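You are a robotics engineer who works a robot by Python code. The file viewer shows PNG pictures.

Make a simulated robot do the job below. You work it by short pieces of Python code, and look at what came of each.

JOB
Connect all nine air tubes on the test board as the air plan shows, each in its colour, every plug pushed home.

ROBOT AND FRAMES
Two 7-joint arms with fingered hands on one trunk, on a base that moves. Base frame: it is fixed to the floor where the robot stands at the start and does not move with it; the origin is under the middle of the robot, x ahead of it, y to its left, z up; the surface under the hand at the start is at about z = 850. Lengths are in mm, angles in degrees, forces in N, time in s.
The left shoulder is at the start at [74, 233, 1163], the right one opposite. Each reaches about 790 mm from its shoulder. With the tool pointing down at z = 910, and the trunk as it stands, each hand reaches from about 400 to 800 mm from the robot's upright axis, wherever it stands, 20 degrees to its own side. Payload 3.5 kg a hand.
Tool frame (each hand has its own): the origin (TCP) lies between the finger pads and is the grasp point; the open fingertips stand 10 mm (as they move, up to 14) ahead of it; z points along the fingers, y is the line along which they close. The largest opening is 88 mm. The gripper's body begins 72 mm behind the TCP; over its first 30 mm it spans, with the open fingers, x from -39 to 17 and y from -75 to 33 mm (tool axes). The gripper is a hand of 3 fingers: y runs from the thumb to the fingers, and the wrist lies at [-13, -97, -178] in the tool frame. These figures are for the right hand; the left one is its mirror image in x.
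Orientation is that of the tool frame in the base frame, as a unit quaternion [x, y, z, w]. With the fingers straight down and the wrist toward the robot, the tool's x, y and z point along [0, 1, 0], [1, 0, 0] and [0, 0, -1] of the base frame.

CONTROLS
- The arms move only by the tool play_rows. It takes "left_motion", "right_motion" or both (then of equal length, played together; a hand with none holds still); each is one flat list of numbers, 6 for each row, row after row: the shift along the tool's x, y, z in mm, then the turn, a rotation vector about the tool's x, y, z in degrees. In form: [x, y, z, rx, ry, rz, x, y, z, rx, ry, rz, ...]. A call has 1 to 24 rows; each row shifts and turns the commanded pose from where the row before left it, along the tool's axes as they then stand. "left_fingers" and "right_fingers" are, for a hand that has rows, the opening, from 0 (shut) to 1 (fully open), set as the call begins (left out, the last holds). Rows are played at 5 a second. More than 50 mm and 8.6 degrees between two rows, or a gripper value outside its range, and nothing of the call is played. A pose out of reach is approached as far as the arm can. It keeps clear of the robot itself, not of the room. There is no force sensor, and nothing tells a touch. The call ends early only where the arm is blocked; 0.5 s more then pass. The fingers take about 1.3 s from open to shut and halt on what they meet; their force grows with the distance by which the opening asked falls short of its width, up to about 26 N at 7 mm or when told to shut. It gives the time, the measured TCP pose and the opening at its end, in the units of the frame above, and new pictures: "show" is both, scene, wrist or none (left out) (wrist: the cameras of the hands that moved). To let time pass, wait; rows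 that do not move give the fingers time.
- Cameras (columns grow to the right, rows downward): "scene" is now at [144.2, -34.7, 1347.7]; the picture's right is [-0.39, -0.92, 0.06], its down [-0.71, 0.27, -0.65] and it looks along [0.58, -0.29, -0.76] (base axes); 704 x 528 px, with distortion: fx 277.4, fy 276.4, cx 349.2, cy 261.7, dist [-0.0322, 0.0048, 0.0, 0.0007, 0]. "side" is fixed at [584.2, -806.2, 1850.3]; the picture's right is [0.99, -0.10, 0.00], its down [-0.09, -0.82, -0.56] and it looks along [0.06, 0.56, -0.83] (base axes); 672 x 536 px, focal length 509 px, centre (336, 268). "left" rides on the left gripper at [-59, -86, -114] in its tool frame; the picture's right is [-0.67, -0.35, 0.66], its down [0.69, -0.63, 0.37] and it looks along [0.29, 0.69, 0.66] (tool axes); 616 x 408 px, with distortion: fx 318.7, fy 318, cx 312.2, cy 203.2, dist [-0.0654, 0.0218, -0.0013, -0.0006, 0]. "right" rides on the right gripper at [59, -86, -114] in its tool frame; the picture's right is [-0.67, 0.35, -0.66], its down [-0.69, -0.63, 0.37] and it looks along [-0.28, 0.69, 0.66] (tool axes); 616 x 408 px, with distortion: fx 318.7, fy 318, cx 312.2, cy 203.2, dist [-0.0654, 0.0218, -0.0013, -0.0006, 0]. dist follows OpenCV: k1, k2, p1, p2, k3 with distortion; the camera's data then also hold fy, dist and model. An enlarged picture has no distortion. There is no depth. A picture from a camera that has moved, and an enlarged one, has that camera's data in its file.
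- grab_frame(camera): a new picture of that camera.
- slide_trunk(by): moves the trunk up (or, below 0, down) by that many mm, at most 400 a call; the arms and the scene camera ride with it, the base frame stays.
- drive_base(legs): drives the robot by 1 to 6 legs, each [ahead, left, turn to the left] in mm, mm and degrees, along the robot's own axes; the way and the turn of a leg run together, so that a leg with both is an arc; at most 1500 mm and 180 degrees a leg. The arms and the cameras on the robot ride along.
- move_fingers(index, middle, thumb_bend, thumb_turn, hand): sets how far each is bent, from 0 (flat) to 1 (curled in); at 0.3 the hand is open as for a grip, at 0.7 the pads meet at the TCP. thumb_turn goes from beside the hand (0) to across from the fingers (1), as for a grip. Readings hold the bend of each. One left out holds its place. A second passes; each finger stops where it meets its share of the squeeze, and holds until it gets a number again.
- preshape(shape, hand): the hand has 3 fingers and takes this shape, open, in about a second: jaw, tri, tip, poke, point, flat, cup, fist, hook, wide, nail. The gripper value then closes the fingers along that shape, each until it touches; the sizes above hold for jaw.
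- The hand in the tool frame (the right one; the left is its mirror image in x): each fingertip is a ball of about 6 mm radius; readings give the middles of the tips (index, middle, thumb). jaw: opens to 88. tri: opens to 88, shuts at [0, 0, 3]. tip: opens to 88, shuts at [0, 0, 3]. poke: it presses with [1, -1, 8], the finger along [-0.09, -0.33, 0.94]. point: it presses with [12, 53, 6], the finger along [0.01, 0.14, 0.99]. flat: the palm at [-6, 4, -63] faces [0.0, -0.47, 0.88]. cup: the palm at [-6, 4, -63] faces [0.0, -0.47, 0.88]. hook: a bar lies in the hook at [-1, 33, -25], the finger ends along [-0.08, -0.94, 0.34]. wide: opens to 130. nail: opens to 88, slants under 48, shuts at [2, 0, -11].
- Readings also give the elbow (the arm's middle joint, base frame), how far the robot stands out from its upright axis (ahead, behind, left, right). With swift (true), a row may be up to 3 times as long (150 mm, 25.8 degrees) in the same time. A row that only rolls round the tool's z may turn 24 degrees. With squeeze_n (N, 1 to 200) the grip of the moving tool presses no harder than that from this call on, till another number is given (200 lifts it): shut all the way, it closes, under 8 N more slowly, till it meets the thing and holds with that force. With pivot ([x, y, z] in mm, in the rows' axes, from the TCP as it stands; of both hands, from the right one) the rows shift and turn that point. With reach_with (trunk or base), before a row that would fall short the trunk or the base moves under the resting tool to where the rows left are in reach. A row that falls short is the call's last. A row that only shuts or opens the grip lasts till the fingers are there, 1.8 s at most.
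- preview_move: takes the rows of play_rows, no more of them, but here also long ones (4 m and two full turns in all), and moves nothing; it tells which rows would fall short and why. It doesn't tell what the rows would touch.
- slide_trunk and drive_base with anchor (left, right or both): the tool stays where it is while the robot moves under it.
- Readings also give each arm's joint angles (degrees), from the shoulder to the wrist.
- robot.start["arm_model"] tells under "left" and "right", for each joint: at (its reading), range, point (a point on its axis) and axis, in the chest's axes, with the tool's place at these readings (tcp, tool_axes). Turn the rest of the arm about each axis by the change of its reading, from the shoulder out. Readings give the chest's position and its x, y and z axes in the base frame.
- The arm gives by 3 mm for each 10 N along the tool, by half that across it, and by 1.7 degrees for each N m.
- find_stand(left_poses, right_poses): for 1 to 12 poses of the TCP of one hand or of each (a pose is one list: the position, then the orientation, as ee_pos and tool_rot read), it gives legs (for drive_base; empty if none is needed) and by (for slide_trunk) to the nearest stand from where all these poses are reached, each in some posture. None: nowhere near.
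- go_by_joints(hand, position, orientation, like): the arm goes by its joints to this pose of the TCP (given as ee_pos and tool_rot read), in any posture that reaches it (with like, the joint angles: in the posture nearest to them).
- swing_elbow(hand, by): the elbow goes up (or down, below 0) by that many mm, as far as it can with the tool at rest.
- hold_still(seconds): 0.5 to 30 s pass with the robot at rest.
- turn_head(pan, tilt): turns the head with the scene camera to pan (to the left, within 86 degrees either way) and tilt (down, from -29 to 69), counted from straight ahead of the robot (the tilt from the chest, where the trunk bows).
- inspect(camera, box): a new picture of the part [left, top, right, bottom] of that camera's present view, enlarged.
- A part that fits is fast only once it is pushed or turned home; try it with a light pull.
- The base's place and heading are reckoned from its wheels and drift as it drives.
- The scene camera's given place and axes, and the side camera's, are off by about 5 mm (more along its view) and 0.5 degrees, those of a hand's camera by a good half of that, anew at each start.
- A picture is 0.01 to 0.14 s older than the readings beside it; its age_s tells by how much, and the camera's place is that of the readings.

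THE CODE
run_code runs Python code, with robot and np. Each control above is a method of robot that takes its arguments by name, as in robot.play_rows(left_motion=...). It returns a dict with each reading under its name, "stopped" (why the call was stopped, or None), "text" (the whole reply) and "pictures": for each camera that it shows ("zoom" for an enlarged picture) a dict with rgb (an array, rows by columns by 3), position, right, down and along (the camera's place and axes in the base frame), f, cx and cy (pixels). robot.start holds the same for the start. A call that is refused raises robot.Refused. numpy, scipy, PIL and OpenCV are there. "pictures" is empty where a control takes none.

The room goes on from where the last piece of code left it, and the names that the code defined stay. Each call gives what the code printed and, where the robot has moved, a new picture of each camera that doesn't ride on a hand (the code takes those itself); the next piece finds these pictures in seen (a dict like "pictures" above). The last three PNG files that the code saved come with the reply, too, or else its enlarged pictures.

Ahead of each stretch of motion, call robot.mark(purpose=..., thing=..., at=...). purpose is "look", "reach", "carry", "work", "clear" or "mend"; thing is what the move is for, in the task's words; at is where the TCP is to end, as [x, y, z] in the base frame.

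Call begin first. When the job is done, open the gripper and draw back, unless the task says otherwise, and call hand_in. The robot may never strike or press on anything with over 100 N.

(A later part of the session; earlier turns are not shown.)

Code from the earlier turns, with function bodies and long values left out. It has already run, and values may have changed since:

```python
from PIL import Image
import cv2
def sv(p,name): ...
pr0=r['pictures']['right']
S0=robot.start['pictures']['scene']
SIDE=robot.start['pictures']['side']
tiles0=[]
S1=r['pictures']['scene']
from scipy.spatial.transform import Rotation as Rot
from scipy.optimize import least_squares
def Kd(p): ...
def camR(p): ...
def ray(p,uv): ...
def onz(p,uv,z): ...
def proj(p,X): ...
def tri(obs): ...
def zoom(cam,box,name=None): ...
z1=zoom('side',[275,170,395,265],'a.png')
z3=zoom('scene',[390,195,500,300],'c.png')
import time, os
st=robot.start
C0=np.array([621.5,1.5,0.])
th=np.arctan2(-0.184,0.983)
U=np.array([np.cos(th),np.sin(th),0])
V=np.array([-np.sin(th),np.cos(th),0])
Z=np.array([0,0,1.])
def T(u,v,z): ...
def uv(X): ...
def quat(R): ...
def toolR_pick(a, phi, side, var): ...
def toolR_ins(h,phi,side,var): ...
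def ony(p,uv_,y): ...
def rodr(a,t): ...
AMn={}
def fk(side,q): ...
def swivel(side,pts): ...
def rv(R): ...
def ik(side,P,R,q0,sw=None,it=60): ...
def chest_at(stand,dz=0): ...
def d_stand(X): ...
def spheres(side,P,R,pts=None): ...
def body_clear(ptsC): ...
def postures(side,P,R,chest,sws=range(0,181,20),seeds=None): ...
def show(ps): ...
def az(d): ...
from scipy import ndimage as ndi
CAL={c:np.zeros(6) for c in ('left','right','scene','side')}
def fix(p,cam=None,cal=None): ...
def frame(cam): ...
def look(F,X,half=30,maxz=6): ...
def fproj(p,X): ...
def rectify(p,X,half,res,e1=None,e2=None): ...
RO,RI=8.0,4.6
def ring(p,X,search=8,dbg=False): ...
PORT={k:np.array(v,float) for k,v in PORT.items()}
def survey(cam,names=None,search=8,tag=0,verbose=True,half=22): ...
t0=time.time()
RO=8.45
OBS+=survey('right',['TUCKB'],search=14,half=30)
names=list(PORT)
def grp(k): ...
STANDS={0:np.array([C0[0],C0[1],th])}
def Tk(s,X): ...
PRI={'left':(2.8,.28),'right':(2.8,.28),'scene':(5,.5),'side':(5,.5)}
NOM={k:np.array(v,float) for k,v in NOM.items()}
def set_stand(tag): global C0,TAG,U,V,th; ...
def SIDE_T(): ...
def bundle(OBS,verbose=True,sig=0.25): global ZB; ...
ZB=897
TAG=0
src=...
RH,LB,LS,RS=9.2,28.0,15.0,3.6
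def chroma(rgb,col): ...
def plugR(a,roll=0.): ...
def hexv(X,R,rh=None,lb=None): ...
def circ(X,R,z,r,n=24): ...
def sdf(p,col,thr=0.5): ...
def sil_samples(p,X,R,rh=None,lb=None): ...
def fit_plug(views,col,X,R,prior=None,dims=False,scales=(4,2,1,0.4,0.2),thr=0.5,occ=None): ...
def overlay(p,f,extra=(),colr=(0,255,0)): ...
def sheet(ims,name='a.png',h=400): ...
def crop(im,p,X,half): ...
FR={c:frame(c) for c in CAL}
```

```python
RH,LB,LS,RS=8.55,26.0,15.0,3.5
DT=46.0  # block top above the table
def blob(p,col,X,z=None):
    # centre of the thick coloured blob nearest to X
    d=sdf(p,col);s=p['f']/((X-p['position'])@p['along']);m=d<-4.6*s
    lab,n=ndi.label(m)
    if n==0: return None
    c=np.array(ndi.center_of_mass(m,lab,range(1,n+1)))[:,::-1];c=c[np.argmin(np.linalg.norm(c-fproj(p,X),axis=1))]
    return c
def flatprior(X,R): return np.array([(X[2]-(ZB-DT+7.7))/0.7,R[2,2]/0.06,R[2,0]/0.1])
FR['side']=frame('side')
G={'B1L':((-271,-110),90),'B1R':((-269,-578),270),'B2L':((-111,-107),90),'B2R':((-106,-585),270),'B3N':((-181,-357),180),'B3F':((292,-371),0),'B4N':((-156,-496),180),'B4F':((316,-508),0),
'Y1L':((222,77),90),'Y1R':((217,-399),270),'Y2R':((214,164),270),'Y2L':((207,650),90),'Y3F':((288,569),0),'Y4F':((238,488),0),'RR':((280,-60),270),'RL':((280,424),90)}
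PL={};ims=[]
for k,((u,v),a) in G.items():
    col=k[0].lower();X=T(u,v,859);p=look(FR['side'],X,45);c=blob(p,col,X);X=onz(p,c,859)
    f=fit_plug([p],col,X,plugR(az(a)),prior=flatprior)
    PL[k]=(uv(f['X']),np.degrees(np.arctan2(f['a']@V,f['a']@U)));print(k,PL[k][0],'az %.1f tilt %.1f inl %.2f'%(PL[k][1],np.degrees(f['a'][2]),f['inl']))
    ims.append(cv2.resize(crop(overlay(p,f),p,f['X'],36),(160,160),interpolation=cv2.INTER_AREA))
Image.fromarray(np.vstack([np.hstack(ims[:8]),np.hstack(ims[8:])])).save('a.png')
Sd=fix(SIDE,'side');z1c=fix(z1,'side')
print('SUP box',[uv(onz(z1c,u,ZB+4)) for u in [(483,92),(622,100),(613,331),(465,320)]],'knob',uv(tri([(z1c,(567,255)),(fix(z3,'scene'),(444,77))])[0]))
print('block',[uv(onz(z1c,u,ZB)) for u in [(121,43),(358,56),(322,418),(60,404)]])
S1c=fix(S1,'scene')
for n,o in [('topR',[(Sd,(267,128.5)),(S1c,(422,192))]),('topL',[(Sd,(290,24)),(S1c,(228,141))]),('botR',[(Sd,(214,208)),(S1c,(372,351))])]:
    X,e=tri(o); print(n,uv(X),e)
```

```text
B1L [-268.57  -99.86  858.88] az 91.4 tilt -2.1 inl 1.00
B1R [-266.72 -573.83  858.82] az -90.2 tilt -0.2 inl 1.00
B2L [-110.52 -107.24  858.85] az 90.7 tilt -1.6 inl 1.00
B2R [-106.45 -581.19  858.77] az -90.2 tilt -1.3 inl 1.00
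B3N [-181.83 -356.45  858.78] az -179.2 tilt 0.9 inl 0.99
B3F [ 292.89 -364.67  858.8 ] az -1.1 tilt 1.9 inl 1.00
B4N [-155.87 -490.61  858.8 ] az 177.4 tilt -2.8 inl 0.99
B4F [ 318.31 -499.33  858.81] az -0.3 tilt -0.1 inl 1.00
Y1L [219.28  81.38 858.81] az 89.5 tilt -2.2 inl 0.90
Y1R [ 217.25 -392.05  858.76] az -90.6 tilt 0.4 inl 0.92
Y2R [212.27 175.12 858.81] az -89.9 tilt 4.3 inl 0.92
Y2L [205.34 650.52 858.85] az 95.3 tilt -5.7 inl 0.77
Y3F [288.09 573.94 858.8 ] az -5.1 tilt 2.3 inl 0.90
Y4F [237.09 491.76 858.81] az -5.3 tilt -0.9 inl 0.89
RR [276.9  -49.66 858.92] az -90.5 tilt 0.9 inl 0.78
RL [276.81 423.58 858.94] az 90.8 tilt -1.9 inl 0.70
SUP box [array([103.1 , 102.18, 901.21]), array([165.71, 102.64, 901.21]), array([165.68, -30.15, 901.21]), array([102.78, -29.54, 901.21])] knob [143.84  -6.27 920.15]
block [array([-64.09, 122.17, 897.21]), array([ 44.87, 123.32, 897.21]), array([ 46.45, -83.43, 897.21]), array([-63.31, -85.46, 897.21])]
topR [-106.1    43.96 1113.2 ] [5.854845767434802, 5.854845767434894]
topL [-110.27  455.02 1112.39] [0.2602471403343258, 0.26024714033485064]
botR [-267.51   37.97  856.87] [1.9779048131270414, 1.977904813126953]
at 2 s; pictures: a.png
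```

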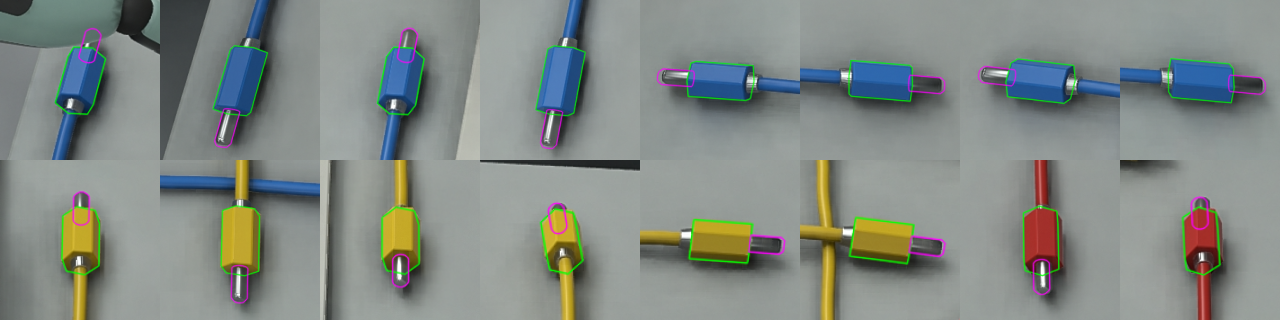

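```python
S0c=fix(S0,'scene')
for z in (800,880):
    print(z,[onz(S0c,u,z)[:2].round() for u in [(200,524),(245,487),(290,455),(335,444),(374,438),(405,452),(425,480),(441,512)]])
    print(z,[onz(S1c,u,z)[:2].round() for u in [(248,524),(262,492),(278,467),(305,456),(367,461),(420,487),(455,505),(480,524)]])
for stand in [(-535,-110,45),(-535,-60,40),(-535,-140,55)]:
  for dz in (0,-80):
    ch=chest_at(stand,dz);print(stand,dz)
    for n,P_,R_ in [('R',T(277,-47,862),toolR_pick(-V,52,'right',2)),('L',T(277,50,862),toolR_pick(V,45,'right',1)),('SUP',T(146,60,918),toolR_ins(-az(250),52,'right',2)),('P',T(-10,102,914),toolR_ins(-az(225),45,'right',1))]:
        ps=postures('right',P_,R_,ch,sws=[80]);print(n,end='');show(ps)
        if not ps: print()
```

```text
800 [array([181., 145.]), array([199.,  78.]), array([212.,   2.]), array([198., -71.]), array([ 180., -136.]), array([ 140., -175.]), array([  94., -184.]), array([  51., -185.])]
800 [array([ 71., 186.]), array([111., 186.]), array([149., 178.]), array([178., 142.]), array([205.,  42.]), array([199., -46.]), array([194., -99.]), array([ 183., -135.])]
880 [array([176., 119.]), array([191.,  61.]), array([203.,  -3.]), array([190., -66.]), array([ 175., -121.]), array([ 141., -154.]), array([ 102., -163.]), array([  64., -163.])]
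880 [array([ 82., 163.]), array([117., 163.]), array([149., 156.]), array([173., 126.]), array([197.,  40.]), array([191., -35.]), array([187., -81.]), array([ 178., -112.])]
(-535, -110, 45) 0
R  sw 80 [ 74  39 -59  22  53 -89  67] lim 20 stand 107 tab 114 body 244 [ -49. -108. 1076.]
L  sw 80 [ 50  61 -45  56  77 -25  72] lim 54 stand 228 tab 83 body 287 [ -34. -263. 1049.]
  sw 80 [  50   61  -45   56 -116   25 -121] lim 48 stand 228 tab 83 body 287 [ -34. -263. 1049.]
SUP  sw 80 [ 37  68 -39 107  32 -71 162] lim 10 stand 126 tab 122 body 280 [ -48. -327. 1049.]
P  sw 80 [ 36  71 -36 115  84 -39 -51] lim 29 stand 50 tab 153 body 264 [ -47. -335. 1061.]
  sw 80 [  36   71  -36  115 -116   39  109] lim 29 stand 50 tab 153 body 264 [ -47. -335. 1061.]
(-535, -110, 45) -80
R  sw 80 [  76   49  -58   39   62 -105   72] lim 37 stand 150 tab 114 body 262 [ -28. -144. 1032.]
L  sw 80 [ 53  68 -43  65  78 -35  81] lim 63 stand 231 tab 83 body 300 [ -26. -283. 1008.]
  sw 80 [  53   68  -43   65 -120   35 -117] lim 44 stand 231 tab 83 body 300 [ -26. -283. 1008.]
SUP  sw 80 [ 42  74 -34 112  46 -78 159] lim 13 stand 126 tab 104 body 280 [ -38. -330. 1009.]
P  sw 80 [ 43  77 -32 119  94 -47 -45] lim 25 stand 50 tab 118 body 261 [ -38. -335. 1023.]
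  sw 80 [  43   77  -32  119 -110   47  111] lim 25 stand 50 tab 118 body 261 [ -38. -335. 1023.]
(-535, -60, 40) 0
R  sw 80 [ 72  41 -59  29  53 -90  67] lim 27 stand 106 tab 114 body 247 [ -48. -110. 1073.]
L  sw 80 [ 52  59 -46  54  87 -25  60] lim 52 stand 206 tab 83 body 285 [ -47. -246. 1049.]
  sw 80 [  52   59  -46   54 -106   25 -133] lim 39 stand 206 tab 83 body 285 [ -47. -246. 1049.]
SUP  sw 80 [ 36  69 -38 108  31 -67 158] lim 14 stand 126 tab 122 body 279 [ -71. -321. 1049.]
P  sw 80 [ 35  72 -35 117  91 -40 -59] lim 27 stand 50 tab 153 body 262 [ -72. -332. 1061.]
  sw 80 [  35   72  -35  117 -109   40  100] lim 27 stand 50 tab 153 body 262 [ -72. -332. 1061.]
(-535, -60, 40) -80
R  sw 80 [  76   49  -58   42   61 -103   70] lim 40 stand 136 tab 114 body 262 [ -33. -139. 1030.]
L  sw 80 [ 55  67 -45  64  85 -34  72] lim 62 stand 207 tab 83 body 297 [ -41. -267. 1008.]
  sw 80 [  55   67  -45   64 -113   34 -126] lim 46 stand 207 tab 83 body 298 [ -41. -267. 1008.]
SUP  sw 80 [ 41  75 -33 113  46 -74 155] lim 17 stand 126 tab 104 body 278 [ -61. -326. 1009.]
P  sw 80 [ 42  77 -30 120 101 -47 -52] lim 24 stand 50 tab 118 body 258 [ -62. -333. 1023.]
  sw 80 [  42   77  -30  120 -104   47  103] lim 24 stand 50 tab 118 body 258 [ -62. -333. 1023.]
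(-535, -140, 55) 0
R  sw 80 [  62   55  -52   42   58 -101   78] lim 40 stand 149 tab 114 body 277 [ -17. -148. 1069.]
L  sw 80 [ 34  69 -31  64  68 -26  83] lim 62 stand 231 tab 83 body 303 [ -20. -279. 1048.]
  sw 80 [  34   69  -31   64 -125   26 -110] lim 39 stand 231 tab 83 body 303 [ -20. -279. 1048.]
SUP  sw 80 [ 20  73 -24 111  32 -74 165] lim 7 stand 126 tab 122 body 287 [ -33. -329. 1052.]
P  sw 80 [ 19  76 -20 119  80 -38 -45] lim 25 stand 50 tab 153 body 269 [ -32. -336. 1064.]
  sw 80 [  19   76  -20  119 -120   38  115] lim 25 stand 50 tab 153 body 269 [ -32. -336. 1064.]
(-535, -140, 55) -80
R  sw 80 [  66   63  -52   51   67 -112   80] lim 49 stand 167 tab 114 body 288 [  -5. -167. 1028.]
L  sw 80 [ 35  76 -27  72  73 -36  88] lim 70 stand 228 tab 83 body 315 [ -13. -295. 1007.]
  sw 80 [  35   76  -27   72 -125   36 -111] lim 39 stand 228 tab 83 body 315 [ -13. -295. 1008.]
SUP  sw 80 [ 23  80 -17 116  47 -81 162] lim 10 stand 126 tab 107 body 286 [ -24. -332. 1012.]
P  sw 80 [ 23  82 -13 123  91 -46 -40] lim 21 stand 50 tab 121 body 265 [ -23. -336. 1026.]
  sw 80 [  23   82  -13  123 -113   46  115] lim 21 stand 50 tab 121 body 265 [ -23. -336. 1026.]
at 2 s; pictures: none, as the robot has not moved
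```

```python
src=r'''
CAMT={}
def state():
    r=robot.grab_frame(camera='right');return r
def toolpose(r,side):
    return np.array(r[side+'_ee_pos'],float),Rot.from_quat(r[side+'_tool_rot']).as_matrix()
def ballc(p,X,r):
    d=X-p['position'];d/=np.linalg.norm(d);e=np.cross(d,Z);e/=np.linalg.norm(e);f=np.cross(d,e);an=np.linspace(0,6.283,30)[:,None]
    return X+r*(np.cos(an)*e+np.sin(an)*f)
'''
exec(src)
r=robot.grab_frame(camera='right');print(r.keys())
for s in ('right','left'):
    P,R=toolpose(st,s);p=st['pictures'][s]
    print(s,repr((p['position']-P)@R),np.round(R.T@camR(p),4).tolist())
ims=[]
P,R=toolpose(st,'right');tips=np.array(st['right_fingertips'])@R.T+P
for cam,idx in (('right',0),('right',2),('side',0),('side',2)):
    p=look(FR[cam],tips[idx],25);im=overlay(p,None,[ballc(p,t,6) for t in tips]);ims.append(cv2.resize(crop(im,p,tips[idx],24),(380,380),interpolation=cv2.INTER_CUBIC))
sheet(ims,'a.png',380)
ims=[]
P,R=toolpose(st,'left');tips=np.array(st['left_fingertips'])@R.T+P
for cam,idx in (('left',0),('left',2),('side',0),('side',2)):
    p=look(FR[cam],tips[idx],25);im=overlay(p,None,[ballc(p,t,6) for t in tips]);ims.append(cv2.resize(crop(im,p,tips[idx],24),(380,380),interpolation=cv2.INTER_CUBIC))
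sheet(ims,'b.png',380)
```

```text
dict_keys(['stopped', 'text', 'taken', 'pictures'])
right array([  58.34,  -85.26, -115.36]) [[-0.6707, -0.6846, -0.2855], [0.3482, -0.6304, 0.6938], [-0.655, 0.3659, 0.6611]]
left array([ -58.2 ,  -86.02, -114.16]) [[-0.6701, 0.6849, 0.2863], [-0.3469, -0.6299, 0.695], [0.6563, 0.3664, 0.6596]]
at 2 s; pictures: a.png, b.png
```

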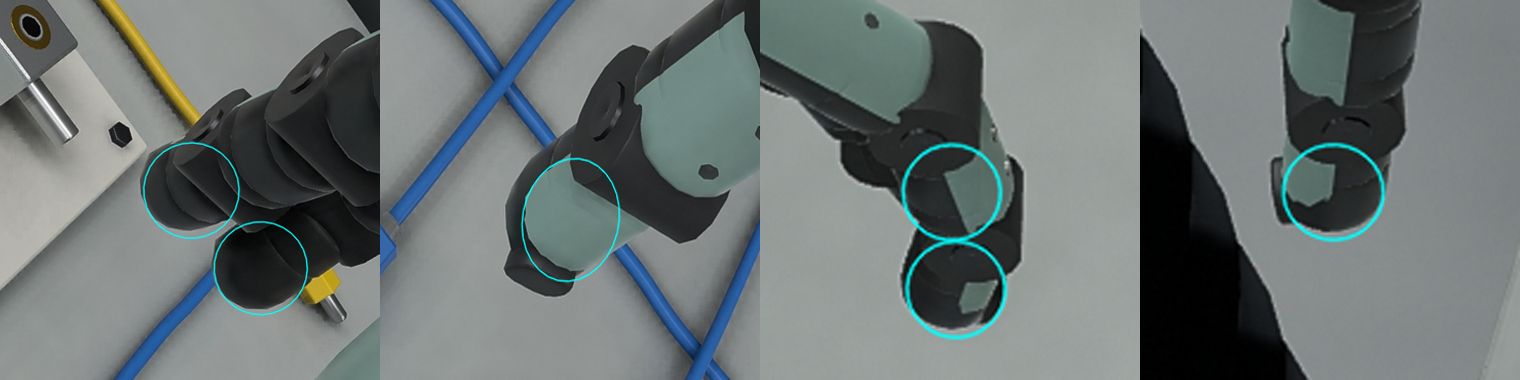

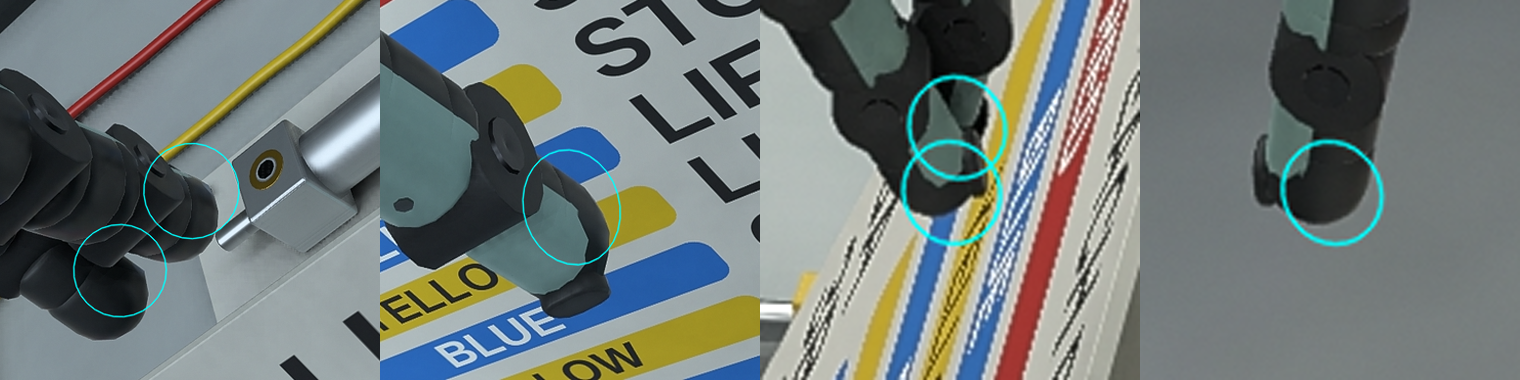

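```python
src=r'''
FIXO=[]
def bundle(OBS,verbose=True,sig=0.3):
    global ZB
    OB=list(OBS)+FIXO
    cams=list(CAL);tags=sorted({max(o['tag'],0) for o in OB if o['cam']!='side'}|{0})
    x0=np.r_[np.concatenate([CAL[c] for c in cams]),ZB,np.concatenate([STANDS[t]*[1,1,500] for t in tags])]
    ci=np.array([cams.index(o['cam']) for o in OB]);isf=np.array(['Xfix' in o for o in OB]);Q=np.array([o['Xfix'] if 'Xfix' in o else NOM[o['name']] for o in OB])
    sg=np.array([o.get('sig',sig) for o in OB])[:,None]
    ti=np.array([tags.index(0 if o['cam']=='side' else max(o['tag'],0)) for o in OB])
    pos=np.array([o['p']['raw'][0] for o in OB]);Rr=np.array([o['p']['raw'][1] for o in OB]);m=np.array([(o['px']-[o['p']['cx'],o['p']['cy']])/o['p']['f'] for o in OB])
    def res(x,raw=False):
        cal=x[:24].reshape(4,6);S=(x[25:].reshape(-1,3)/[1,1,500])[ti]
        X=np.c_[S[:,0]+np.cos(S[:,2])*Q[:,0]-np.sin(S[:,2])*Q[:,1],S[:,1]+np.sin(S[:,2])*Q[:,0]+np.cos(S[:,2])*Q[:,1],Q[:,2]+x[24]]
        X[isf]=Q[isf]
        Xc=np.einsum('ni,nij->nj',X-pos,Rr)-cal[ci,:3]
        Xc=np.einsum('ni,nij->nj',Xc,Rot.from_rotvec(np.radians(cal[:,3:])).as_matrix()[ci])
        e=Xc[:,:2]-m*Xc[:,2:]
        if raw: return e
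        return np.r_[(e/sg).ravel(),np.concatenate([cal[i]/np.repeat(PRI[c],3) for i,c in enumerate(cams)])]
    s=least_squares(res,x0,loss='soft_l1',f_scale=2);x=s.x
    for i,c in enumerate(cams): CAL[c]=x[6*i:6*i+6]
    ZB=x[24]
    for k in NOM: PORT[k]=NOM[k]+[0,0,ZB]
    for i,t in enumerate(tags): STANDS[t]=x[25+3*i:28+3*i]/[1,1,500]
    set_stand(TAG)
    e=res(x,True);sd=np.sqrt(np.diag(np.linalg.pinv(s.jac.T@s.jac)))
    if verbose:
        for i,c in enumerate(cams):
            k=(ci==i)&~isf;print(c,CAL[c],'sd',sd[6*i:6*i+6],'rms %.2f max %.2f n %d'%(np.sqrt((e[k]**2).mean()),np.abs(e[k]).max(),k.sum()))
        print('ZB %.2f +- %.2f'%(ZB,sd[24]),'stand',STANDS[TAG][:2],np.degrees(STANDS[TAG][2]),'tips rms %.2f'%np.sqrt((e[isf]**2).mean()))
    return e
'''
exec(src);open('lib_ba.py','a').write(src)
for side,cam,idx,off in [('right','right',0,(-.3,-.6)),('right','right',1,(0,-.6)),('right','side',1,(0,-1)),('right','side',2,(-.2,-1)),('left','left',0,(-2.4,2.8)),('left','left',1,(-2.3,2.8)),('left','side',2,(-.9,-1.5)),('left','side',0,(-1.6,-1.5))]:
    P,R=toolpose(st,side);X=np.array(st[side+'_fingertips'][idx])@R.T+P
    p={a:b for a,b in FR[cam].items() if a not in('rgb','dist','fy')}
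    FIXO.append(dict(cam=cam,Xfix=X,p=p,px=fproj(p,X+off[0]*p['right']+off[1]*p['down']),tag=0,sig=0.6))
e=bundle(OBS);print(e[-8:])
src=r'''
from scipy.interpolate import PchipInterpolator
LAST={}
def upd(r):
    for k,v in r.items():
        if k not in('pictures','text'): LAST[k]=v
    if r.get('stopped'): print('STOPPED:',r['stopped'])
    return r
def pose(side): return toolpose(LAST,side)
def chest(): return np.array(LAST['chest position']),np.array(LAST['chest axes']).T
def dense(wps,n=400):
    # smooth path through the poses
    P=np.array([w[0] for w in wps]);Rs=[w[1] for w in wps]
    q=np.array([Rot.from_matrix(R).as_quat() for R in Rs])
    for i in range(1,len(q)):
        if q[i]@q[i-1]<0:q[i]*=-1
    d=[max(np.linalg.norm(P[i+1]-P[i])/45,np.degrees(np.linalg.norm(rv(Rs[i].T@Rs[i+1])))/8,0.05) for i in range(len(P)-1)]
    s=np.r_[0,np.cumsum(d)]
    return s,PchipInterpolator(s,P),PchipInterpolator(s,q)
def sample(wps,step=40.,astep=7.5,n=None,ease=True):
    s,fp,fq=dense(wps);t=np.linspace(0,s[-1],500);P=fp(t);Q=Rot.from_quat(fq(t))
    d=np.maximum(np.linalg.norm(np.diff(P,axis=0),axis=1)/step,np.degrees((Q[:-1].inv()*Q[1:]).magnitude())/astep)+1e-9
    c=np.r_[0,np.cumsum(d)];L=c[-1]
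    m=int(np.ceil(L))+(1 if ease and L>1.5 else 0)
    n=max(n or 0,m,1);w=np.ones(n)
    if ease and n>2: w[0]=w[-1]=0.5
    tt=np.interp(np.cumsum(w)/w.sum()*L,c,t)
    return [(fp(x),Rot.from_quat(fq(x)).as_matrix()) for x in tt]
def rows_of(P,R,ps):
    out=[]
    for Pn,Rn in ps:
        out+=list(R.T@(Pn-P))+list(np.degrees(rv(R.T@Rn)));P,R=Pn,Rn
    return [float(x) for x in out]
def sim(side,ps,ch=None,q=None,sw=None,verbose=True):
    # follow the path with the arm model; clearances to the plan stand and the table
    pc,Rc=ch or chest();q=np.array(LAST[side+'_joint angles'] if q is None else q,float);lim=AMn[side]['lim'];worst=[1e9,1e9,1e9,1e9,0]
    for P,R in ps:
        q,e=ik(side,Rc.T@(P-pc),Rc.T@R,q,sw,30);pts=fk(side,q)[2];S=spheres(side,P,R,pts@Rc.T+pc)
        worst=[min(worst[0],(d_stand(S[:,:3])-S[:,3]).min()),min(worst[1],(S[:,2]-S[:,3]).min()-(ZB-DT)),min(worst[2],np.minimum(q-lim[:,0],lim[:,1]-q).min()),min(worst[3],body_clear(pts)),max(worst[4],e)]
    if verbose: print('sim',side,'rows',len(ps),'stand %.0f table %.0f lim %.0f body %.0f err %.1f'%tuple(worst),'q',q.round(),'sw %.0f'%swivel(side,pts))
    return q
def move(left=None,right=None,lf=None,rf=None,step=40.,astep=7.5,dry=False,ease=True,n=None,**kw):
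    W={s:w for s,w in (('left',left),('right',right)) if w is not None}
    st_={s:pose(s) for s in W}
    N=max(len(sample([st_[s]]+list(w),step,astep,n,ease)) for s,w in W.items())
    PS={s:sample([st_[s]]+list(w),step,astep,N,ease) for s,w in W.items()}
    RW={s:rows_of(*st_[s],PS[s]) for s in W}
    if dry:
        for s in W: sim(s,PS[s])
        k=int(np.ceil(N/24));pv={s+'_motion':rows_of(*st_[s],PS[s][::-1][::k][::-1]) for s in W}
        print(robot.preview_move(**pv)['text'][:700]);return PS
    k=int(np.ceil(N/24));sz=int(np.ceil(N/k))
    for i in range(0,N,sz):
        a={s+'_motion':RW[s][6*i:6*(i+sz)] for s in W}
        if i==0:
            if lf is not None:a['left_fingers']=lf
            if rf is not None:a['right_fingers']=rf
        r=upd(robot.play_rows(**a,**kw))
        if r.get('stopped'): break
    for s in W:
        P,R=pose(s);print(s,'at',uv(P),'miss',P-PS[s][-1][0],'%.2f deg'%np.degrees(np.linalg.norm(rv(R.T@PS[s][-1][1]))),'grip',LAST[s+'_grip_width'],'q',np.round(LAST[s+'_joint angles']).astype(int),'elbow',uv(LAST[s+'_elbow']).round())
    return r
def base_now():
    x,y,h=LAST['robot x, y, heading'];return np.r_[uv([x,y,0])[:2],h-np.degrees(th)]
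def rel_to(stand):
    # rigid motion that takes things riding on the robot from the present stand to this one
    x,y,h=LAST['robot x, y, heading'];R=rodr(Z,th+np.radians(stand[2]-h));return R,T(stand[0],stand[1],0)-R@np.array([x,y,0])
def leg_to(stand):
    x,y,h=LAST['robot x, y, heading'];d=rodr(Z,-np.radians(h))@(T(stand[0],stand[1],0)-[x,y,0]);return [float(d[0]),float(d[1]),float(stand[2]+np.degrees(th)-h)]
'''
exec(src);open('lib_mv.py','w').write(src)
upd(robot.start);print(base_now())
SA=(-555,-70,50)
Rw,tw=rel_to(SA);print(leg_to(SA))
Rpick=toolR_pick(az(-90.5),52,'right',2);Ppre=T(190,-70,1060)
tgt=(Rw.T@(Ppre-tw),Rw.T@Rpick);print(tgt[0],uv(tgt[0]))
PS=move(right=[tgt],dry=True)
```

```text
left [ 1.87 -2.9  -1.19 -0.11 -0.26  0.3 ] sd [0.65 0.62 0.58 0.1  0.09 0.07] rms 0.09 max 0.17 n 7
right [-1.17  1.15  2.02 -0.03 -0.07  0.04] sd [0.6  0.6  0.73 0.11 0.11 0.06] rms 0.07 max 0.20 n 10
scene [ 1.64 -1.98 -1.47 -0.08  0.79  0.32] sd [0.63 0.82 0.41 0.06 0.05 0.03] rms 0.07 max 0.26 n 27
side [-3.27  1.01  0.33 -0.15  0.12  0.06] sd [1.39 1.2  1.07 0.06 0.07 0.06] rms 0.05 max 0.12 n 18
ZB 896.54 +- 0.57 stand [619.87  -8.84] -10.92195914147533 tips rms 0.26
[[ 0.07 -0.16]
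 [-0.22 -0.17]
 [ 0.01 -0.35]
 [ 0.17 -0.11]
 [ 0.22 -0.36]
 [ 0.16 -0.33]
 [-0.13  0.33]
 [ 0.58  0.12]]
[-610.67 -108.53   11.02]
[62.00616303417321, 27.171699274688265, 38.97804085852467]
[ 479.57 -569.57 1060.  ] [ -31.51 -577.15 1060.  ]
sim right rows 10 stand 312 table 219 lim 10 body 195 err 0.0 q [  65.   81.  -45.   86.   96. -143.  100.] sw 82
every row is in reach
right fingertips at the last pose, as now bent (base frame): [[512.0, -605.0, 1056.0], [504.0, -613.0, 1064.0], [446.0, -531.0, 1060.0]]
at 2 s; pictures: scene, side
```

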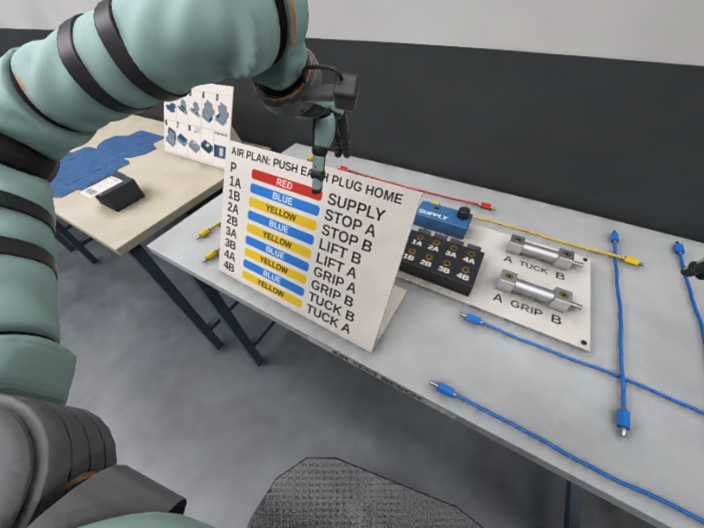

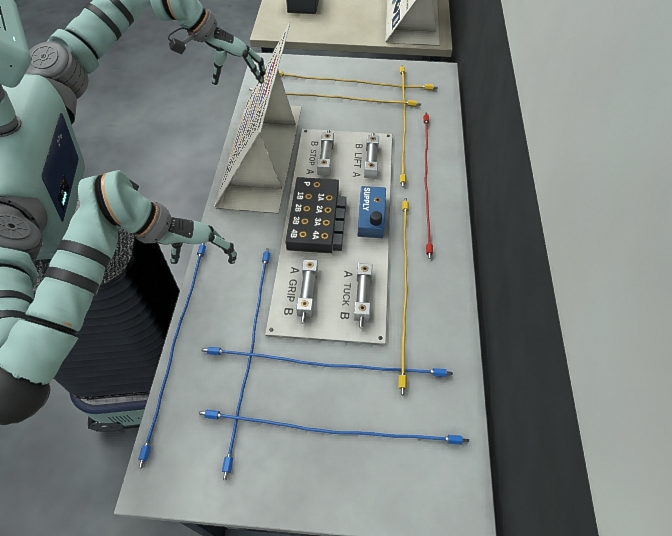

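```python
def leg_to(stand):
    x,y,h=LAST['robot x, y, heading'];d=rodr(Z,-np.radians(h))@(T(stand[0],stand[1],0)-[x,y,0]);t=np.radians(stand[2]+np.degrees(th)-h)
    if abs(t)>1e-3: d=np.linalg.solve(np.array([[np.sin(t),np.cos(t)-1],[1-np.cos(t),np.sin(t)]])/t,d[:2])
    return [float(d[0]),float(d[1]),float(np.degrees(t))]
Ppre=T(225,-70,1040)
tgt=(Rw.T@(Ppre-tw),Rw.T@Rpick)
robot.mark(purpose='reach',thing='red tube plug',at=[float(x) for x in T(277,-47,862)])
r=move(right=[tgt],rf=0.38)
print(r['text'])
```

```text
right at [  -4.14 -599.6  1040.5 ] miss [ 0.08 -0.46  0.5 ] 0.10 deg grip 33.8 q [  64   78  -44   77   85 -133   89] elbow [-289. -551. 1152.]
time_s: 4.7
left_ee_pos: [473.2, 173.2, 1156.2]
left_tool_rot: [0.707, 0.707, 0.0, -0.002]
left_grip_width: 87.5
left_shape: jaw
left_bend: [0.3, 0.3, 0.3, 0.97]
left_fingertips: [[-5.6, 49.1, 2.1], [9.3, 50.0, 3.4], [-0.4, -50.7, 1.3]]
left_joint angles: [100.9, 73.2, -55.6, 119.1, 118.5, -112.7, 105.8]
left_elbow: [270.7, 446.0, 1252.2]
right_ee_pos: [502.2, -596.8, 1040.5]
right_tool_rot: [0.89, 0.32, -0.306, 0.111]
right_grip_width: 33.8
right_shape: jaw
right_bend: [0.55, 0.55, 0.54, 1.0]
right_fingertips: [[4.9, 21.8, 3.3], [-8.8, 21.8, 2.9], [-0.9, -22.7, 1.5]]
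right_joint angles: [64.5, 78.1, -44.0, 77.3, 85.0, -133.0, 88.6]
right_elbow: [232.1, -495.5, 1152.5]
right joints allow a turn about the tool's z of: [70.0, -90.0]
trunk travel left (down, up): [-225.0, 230.0]
robot x, y, heading: [-0.3, 0.3, 0.1]
stands out: [575.0, 230.0, 508.0, 635.0]
chest position: [16.9, -1.8, 1146.0]
chest axes: [[0.9894, 0.0001, -0.1451], [0.0, 1.0, 0.0007], [0.1451, -0.0007, 0.9894]]
head pan, tilt: [20.0, 40.0]
at 5 s; pictures: scene, side
```

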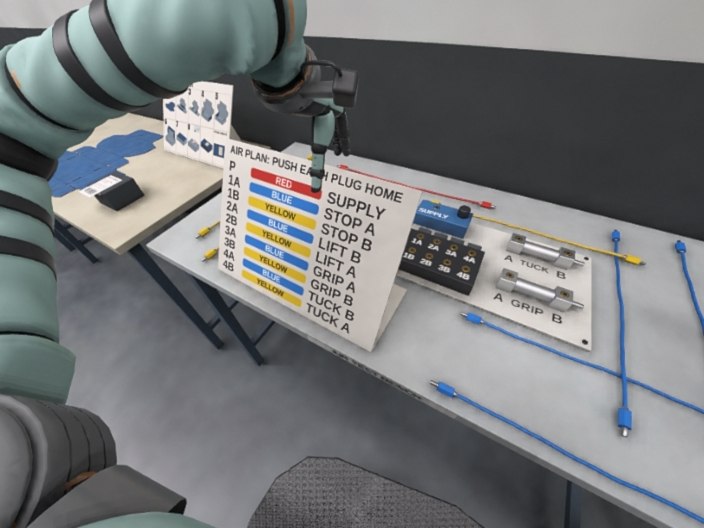

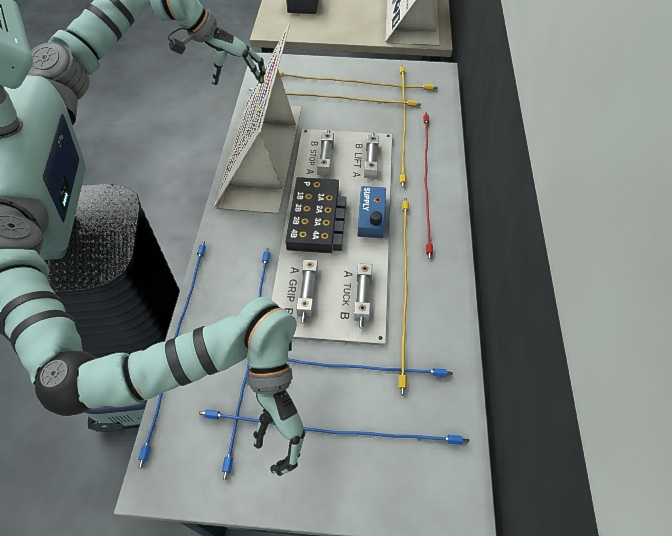

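```python
leg=leg_to(SA);print(leg)
r=upd(robot.drive_base(legs=[leg]));print(base_now(),uv(pose('right')[0]),uv(pose('left')[0]))
r=upd(robot.turn_head(pan=-56,tilt=40))
print(r['text'])
```

```text
[68.83852072521103, 5.024354941119733, 38.97804085852467]
[-556.42  -70.86   50.72] [ 226.05  -57.67 1040.7 ] [-389.16  407.69 1156.5 ]
time_s: 9.2
left_ee_pos: [315.0, 463.9, 1155.5]
left_tool_rot: [0.424, 0.906, -0.001, -0.001]
left_grip_width: 87.5
left_shape: jaw
left_bend: [0.3, 0.3, 0.3, 0.97]
left_fingertips: [[-5.6, 49.1, 2.1], [9.3, 50.0, 3.4], [-0.4, -50.7, 1.3]]
left_joint angles: [100.9, 73.2, -55.6, 119.1, 118.5, -112.7, 105.7]
left_elbow: [-12.8, 542.7, 1251.9]
right_ee_pos: [829.9, -107.8, 1040.1]
right_tool_rot: [0.729, 0.603, -0.25, 0.206]
right_grip_width: 33.8
right_shape: jaw
right_bend: [0.55, 0.55, 0.54, 1.0]
right_fingertips: [[4.9, 21.8, 3.3], [-8.8, 21.8, 2.9], [-0.9, -22.7, 1.5]]
right_joint angles: [64.6, 78.0, -44.0, 77.2, 85.1, -132.9, 88.6]
right_elbow: [558.2, -205.1, 1149.7]
trunk travel left (down, up): [-223.0, 231.0]
robot x, y, heading: [60.1, 27.0, 39.8]
stands out: [576.0, 263.0, 508.0, 635.0]
chest position: [76.8, 37.3, 1145.4]
chest axes: [[0.7609, 0.6324, -0.1452], [-0.6391, 0.7691, 0.0008], [0.1122, 0.0922, 0.9894]]
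head pan, tilt: [-56.0, 40.0]
at 9 s; pictures: scene, side
```

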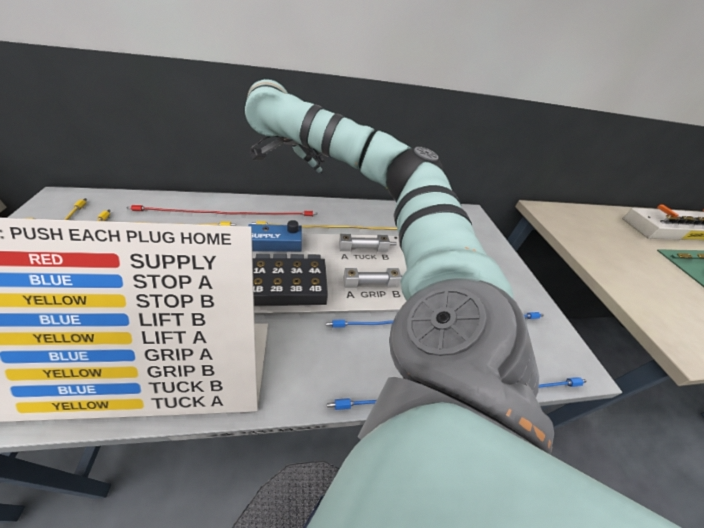

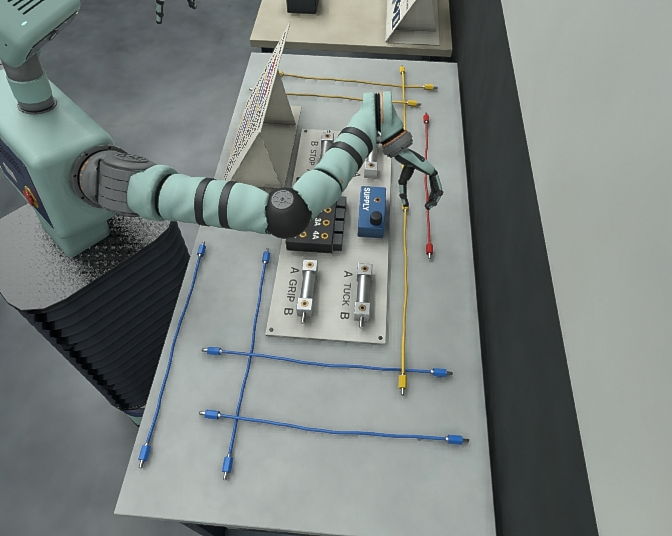

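```python
def new_stand():
    t=max(STANDS)+1;STANDS[t]=STANDS[TAG].copy();set_stand(t);return t
new_stand()
o1=survey('scene',['2A','4A','2B','4B','SUP','GRIPA','GRIPB','TUCKA','TUCKB'],search=12,tag=TAG,half=30)
o2=survey('right',['TUCKA','TUCKB','GRIPA','GRIPB'],search=12,tag=TAG,half=30)
OBS+=o1+o2;e=bundle(OBS);print(base_now())
FR={c:frame(c) for c in ('right','side','scene')};sv(FR['right'],'b.png')
def chroma_thr(p,col,X):
    c=chroma(p['rgb'],col);q=fproj(p,X).astype(int);r=max(2,int(3*p['f']/((X-p['position'])@p['along'])));return np.median(c[q[1]-r:q[1]+r,q[0]-r:q[0]+r])
X=T(*PL['RR'][0]);vs=[look(FR[c],X,35) for c in ('side','scene','right')];vs=[p for p in vs if p is not None]
print([chroma_thr(p,'r',X) for p in vs])
f=fit_plug(vs,'r',X,plugR(-V));print(uv(f['X']),f['a']@np.array([U,V,Z]).T,f['R'][2],f['inl'],f['med'])
sheet([crop(overlay(p,f),p,f['X'],36) for p in vs],'a.png')
```

```text
scene 2A [0.16 8.48] r 8.51 rms 0.05 sc 0.88 n 72
scene 4A [1.1  8.48] r 8.51 rms 0.05 sc 0.88 n 72
scene 4B [1.11 7.7 ] r 8.52 rms 0.05 sc 0.89 n 72
scene SUP [-0.44 10.06] r 8.37 rms 0.08 sc 0.68 n 72
scene GRIPA [2.17 8.08] r 8.37 rms 0.04 sc 0.87 n 72
scene GRIPB [3.56 7.91] r 8.36 rms 0.04 sc 0.87 n 72
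scene TUCKA [2.41 9.7 ] r 8.35 rms 0.08 sc 0.84 n 72
scene TUCKB [3.69 9.49] r 8.35 rms 0.07 sc 0.84 n 72
left [ 1.88 -2.93 -1.25 -0.12 -0.27  0.31] sd [0.65 0.63 0.57 0.1  0.09 0.07] rms 0.10 max 0.17 n 7
right [-1.16  1.15  1.98 -0.03 -0.08  0.04] sd [0.6  0.6  0.72 0.11 0.11 0.06] rms 0.07 max 0.19 n 10
scene [ 1.6  -1.99 -1.44 -0.09  0.79  0.32] sd [0.6  0.78 0.4  0.06 0.05 0.03] rms 0.07 max 0.26 n 35
side [-3.18  1.11  0.48 -0.14  0.11  0.06] sd [1.38 1.19 1.06 0.06 0.07 0.06] rms 0.05 max 0.12 n 18
ZB 896.54 +- 0.57 stand [621.67  -0.94] -10.170547788504779 tips rms 0.27
[-557.68  -71.66   49.97]
[np.float32(0.82691014), np.float32(0.8394384), np.float32(0.91273165)]
[276.69 -49.16 859.27] [ 0.01 -1.   -0.02] [-0.39  0.92 -0.02] 0.5406698564593302 0.22401158546568156
at 9 s; pictures: b.png, a.png
```

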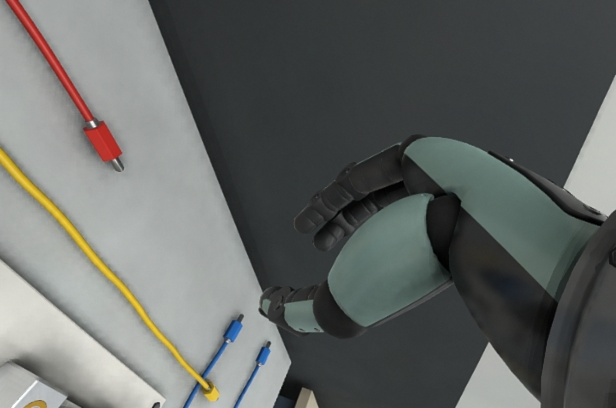

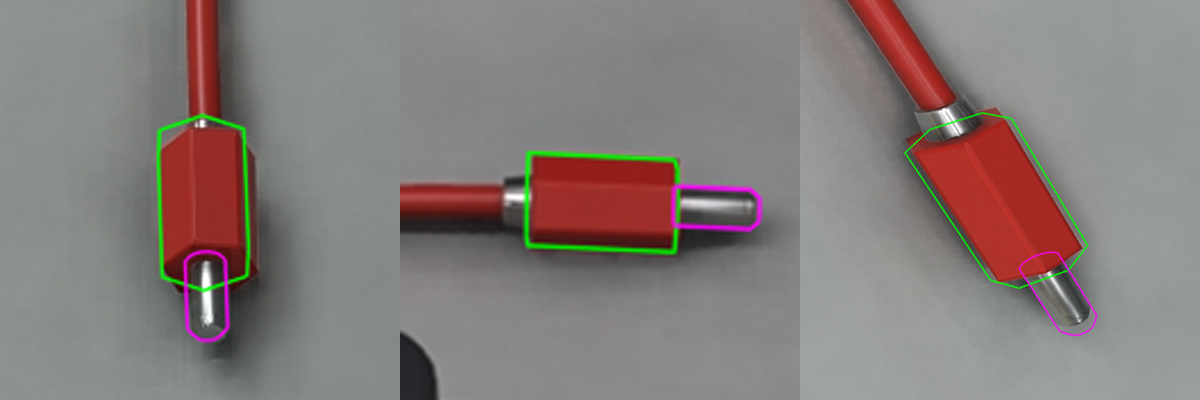

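```python
src=r'''
def sdf(p,col,thr=None):
    key=('sdf',col)
    if key in p: return p[key]
    c=ndi.gaussian_filter(chroma(p['rgb'],col),0.8)
    mx=ndi.maximum_filter(ndi.median_filter(c,3),9);m=(c>0.5*mx)&(mx>0.5)&(c>0.25)
    m=ndi.binary_opening(m,iterations=1)
    d=np.where(m,0.5-ndi.distance_transform_edt(m),ndi.distance_transform_edt(~m)-0.5)
    p[key]=ndi.gaussian_filter(d,0.8);return p[key]
def fit1(views,col,X,R,prior=None,soft=None,scales=(4,2,1,0.4,0.2),occ=None,off=None):
    D=[sdf(p,col) for p in views];X=np.array(X,float);R=np.array(R);nv=len(views)
    soft=soft or [0]*nv;si=[i for i in range(nv) if soft[i]>0];off=np.zeros((nv,2)) if off is None else off.copy()
    for sc in scales:
        SS=[sil_samples(p,X,R) for p in views];Ls=[]
        for p,S in zip(views,SS):
            Vv=hexv(np.zeros(3),np.eye(3));L=Vv[S[:,0].astype(int)]*(1-S[:,2:])+Vv[S[:,1].astype(int)]*S[:,2:] if len(S) else np.zeros((0,3))
            if occ is not None and len(L): L=L[~occ(p,L@R.T+X)]
            Ls.append(L)
        ks=[((X-p['position'])@p['along'])/p['f'] for p in views];CR=[camR(p) for p in views];wt=[min(1,0.15/k)**0.5 for k in ks]
        def res(x):
            Xn=X+x[:3];Rn=R@rodr(x[3:6]/(np.linalg.norm(x[3:6])+1e-12),np.linalg.norm(x[3:6])/20);o=[];of=off.copy();of[si]+=x[6:].reshape(-1,2)
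            for p,L,Dd,k,C,f_,w in zip(views,Ls,D,ks,CR,of,wt):
                Xc=(L@Rn.T+Xn-p['position'])@C;qx=p['f']*(Xc[:,0]+f_[0])/Xc[:,2]+p['cx'];qy=p['f']*(Xc[:,1]+f_[1])/Xc[:,2]+p['cy']
                o.append(ndi.map_coordinates(Dd,[qy,qx],order=1,mode='nearest')*k*w)
            o=np.concatenate(o);o=np.sign(o)*sc*np.sqrt(np.log1p((o/sc)**2));w=max(sc,0.3)
            return np.r_[o,x*0.02*sc,(of[si]/np.array(soft)[si][:,None]).ravel()*w,(prior(Xn,Rn)*w if prior else [])]
        s=least_squares(res,np.zeros(6+2*len(si)),max_nfev=25,jac=lambda x:np.array([(res(x+d)-res(x-d))/0.06 for d in np.eye(len(x))*0.03]).T)
        x=s.x;X=X+x[:3];R=R@Rot.from_rotvec(x[3:6]/20).as_matrix();off[si]+=x[6:].reshape(-1,2)
    n=sum(len(L) for L in Ls);r=s.fun[:n]
    return dict(X=X,R=R,a=R[:,2],tip=X+R[:,2]*(LB/2+LS),inl=float((np.abs(r)<0.17).mean()),n=n,cost=float((s.fun**2).sum()/max(n,1)),med=float(np.median(np.abs(r))),off=off)
def fit_plug(views,col,X,R,rolls=(0,),**kw):
    fs=[fit1(views,col,X,R@rodr(Z,np.radians(r)),**kw) for r in rolls]
    return min(fs,key=lambda f:f['cost'])
def showfit(vs,f,name='a.png',half=36,extra=(),h=380):
    ims=[]
    for i,p in enumerate(vs):
        q=dict(p);q['position']=p['position']-f['off'][i][0]*p['right']-f['off'][i][1]*p['down'];ims.append(crop(overlay(q,f,extra),p,f['X'],half))
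    sheet(ims,name,h)
def tv(a): return np.array([a@U,a@V,a[2]])
def flatprior(X,R): return np.array([(X[2]-(ZB-DT+7.7))/1.0,R[2,2]/0.06,R[2,0]/0.05])
'''
exec(src);open('lib_vis.py','a').write(src)
vs=vs[::-1]
f=fit_plug(vs,'r',X,plugR(-V),soft=[0,1,1],prior=flatprior);print(uv(f['X']),tv(f['a']),f['R'][2],f['inl'],f['med'],f['off'])
showfit(vs,f)
f1=fit_plug(vs[:1],'r',f['X'],f['R']);print('wrist only',uv(f1['X']),tv(f1['a']),f1['inl'])
f2=fit_plug(vs[1:],'r',f['X'],f['R']);print('far only',uv(f2['X']),tv(f2['a']),f2['inl'])
P,R=pose('right');p=FR['right'];print((p['raw'][0]-P)@R)
tips=np.array(LAST['right_fingertips'])@R.T+P
ims=[]
for cam in ('right','side','scene'):
    p=look(FR[cam],P,40);ims.append(crop(overlay(p,None,[ballc(p,t,6) for t in tips]),p,P,40))
sheet(ims,'b.png')
```

```text
[277.73 -48.78 857.55] [-0. -1.  0.] [0.01 1.   0.  ] 0.7571428571428571 0.08374025961394818 [[ 0.    0.  ]
 [ 1.   -0.57]
 [ 0.17  0.61]]
wrist only [276.87 -48.21 858.98] [-0.04 -1.    0.06] 1.0
far only [276.81 -49.76 858.96] [ 0.01 -1.    0.  ] 0.7898550724637681
[  56.22  -85.3  -114.37]
at 9 s; pictures: a.png, b.png
```

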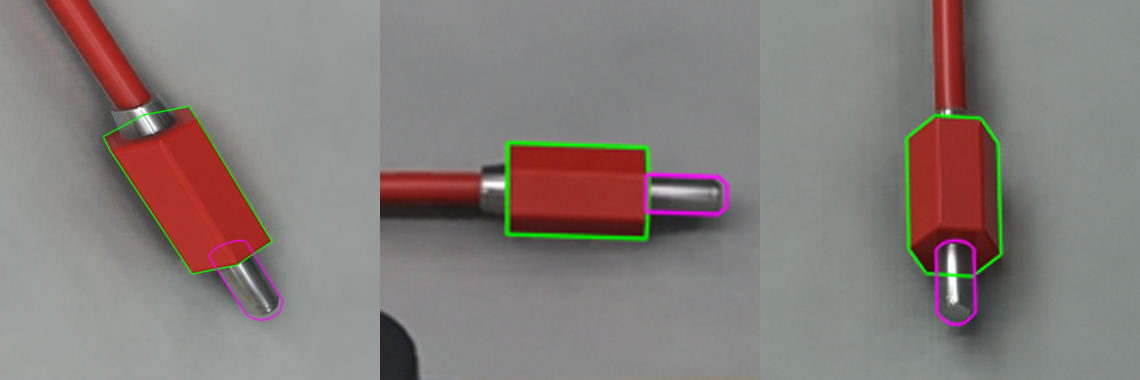

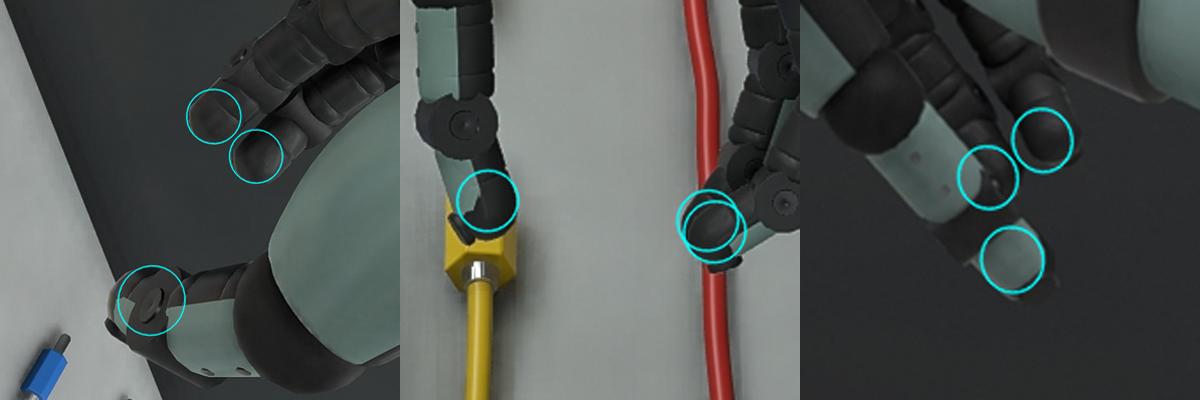

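```python
P,R=pose('right');p=frame('right');print((p['raw'][0]-P)@R, np.round(R.T@p['raw'][1],4))
p0=st['pictures']['right'];P0,R0=toolpose(st,'right')
print(np.degrees(rv((R.T@p['raw'][1])@(R0.T@camR(p0)).T)))
print((P-p['raw'][0])@p['raw'][1],(P0-p0['position'])@camR(p0))
pc,Rc=chest();a=fk('right',LAST['right_joint angles']);print(Rc@a[0]+pc-P,np.degrees(rv(R.T@Rc@a[1])))
P,R=pose('left');p=frame('left');print((p['raw'][0]-P)@R);p0=st['pictures']['left'];P0,R0=toolpose(st,'left')
print(np.degrees(rv((R.T@p['raw'][1])@(R0.T@camR(p0)).T)));print((P-p['raw'][0])@p['raw'][1],(P0-p0['position'])@camR(p0))
print(repr(LAST['right_tool_rot']),repr(LAST['right_ee_pos']),p['raw'][0].tolist())
```

```text
[  56.22  -85.3  -114.37] [[-0.67 -0.69 -0.28]
 [ 0.35 -0.63  0.7 ]
 [-0.66  0.37  0.66]]
[-0.13  0.   -0.11]
[ -7.64  26.99 150.77] [ -6.75  28.41 152.08]
[-1.87 -3.07  2.98] [-0.24  0.1   0.02]
[ -59.33  -87.02 -115.13]
[ 0.04 -0.11  0.11]
[  5.25  28.22 153.37] [  6.08  27.5  151.74]
[0.729, 0.603, -0.25, 0.206] [829.9, -107.8, 1040.1] [286.5, 362.7, 1270.8]
at 9 s; pictures: none, as the robot has not moved
```

```python
a=np.asarray(pr0['rgb']);b=np.asarray(FR['right']['rgb'])
def gm(x):
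    g=cv2.GaussianBlur(np.log(x.astype(np.float32).mean(-1)+10),(0,0),0.8);return np.hypot(cv2.Sobel(g,cv2.CV_32F,1,0),cv2.Sobel(g,cv2.CV_32F,0,1))
A,B=gm(a),gm(b)
for (x0,y0,x1,y1) in [(405,125,500,200),(500,230,600,330),(480,150,560,230)]:
    cc=cv2.matchTemplate(cv2.resize(B[y0-6:y1+6,x0-6:x1+6],None,fx=4,fy=4),cv2.resize(A[y0:y1,x0:x1],None,fx=4,fy=4),cv2.TM_CCOEFF_NORMED)
    iy,ix=np.unravel_index(cc.argmax(),cc.shape);print((ix-24)/4,(iy-24)/4,cc.max())
print([ (o['p']['raw'][0].tolist()) for o in OBS if o['cam']=='right'][:3],p0['position'].tolist())
print([ (o['tag'],o['p']['raw'][0].tolist()) for o in OBS if o['cam']=='scene'][::6], S1['position'].tolist(), seen['scene']['position'].tolist())
```

```text
0.0 0.25 0.9251838
0.0 0.0 0.94407547
0.0 0.0 0.96726674
[[317.7, -204.7, 1225.4], [317.7, -204.7, 1225.4], [317.7, -204.7, 1225.4]] [387.9, 115.1, 1270.4]
[(0, [147.9, 29.5, 1350.3]), (0, [147.9, 29.5, 1350.3]), (0, [147.9, 29.5, 1350.3]), (-1, [144.2, -34.7, 1347.7]), (-1, [144.2, -34.7, 1347.7]), (1, [200.3, 45.4, 1352.8])] [147.9, 29.5, 1350.3] [200.3, 45.4, 1352.8]
at 9 s; pictures: none, as the robot has not moved
```

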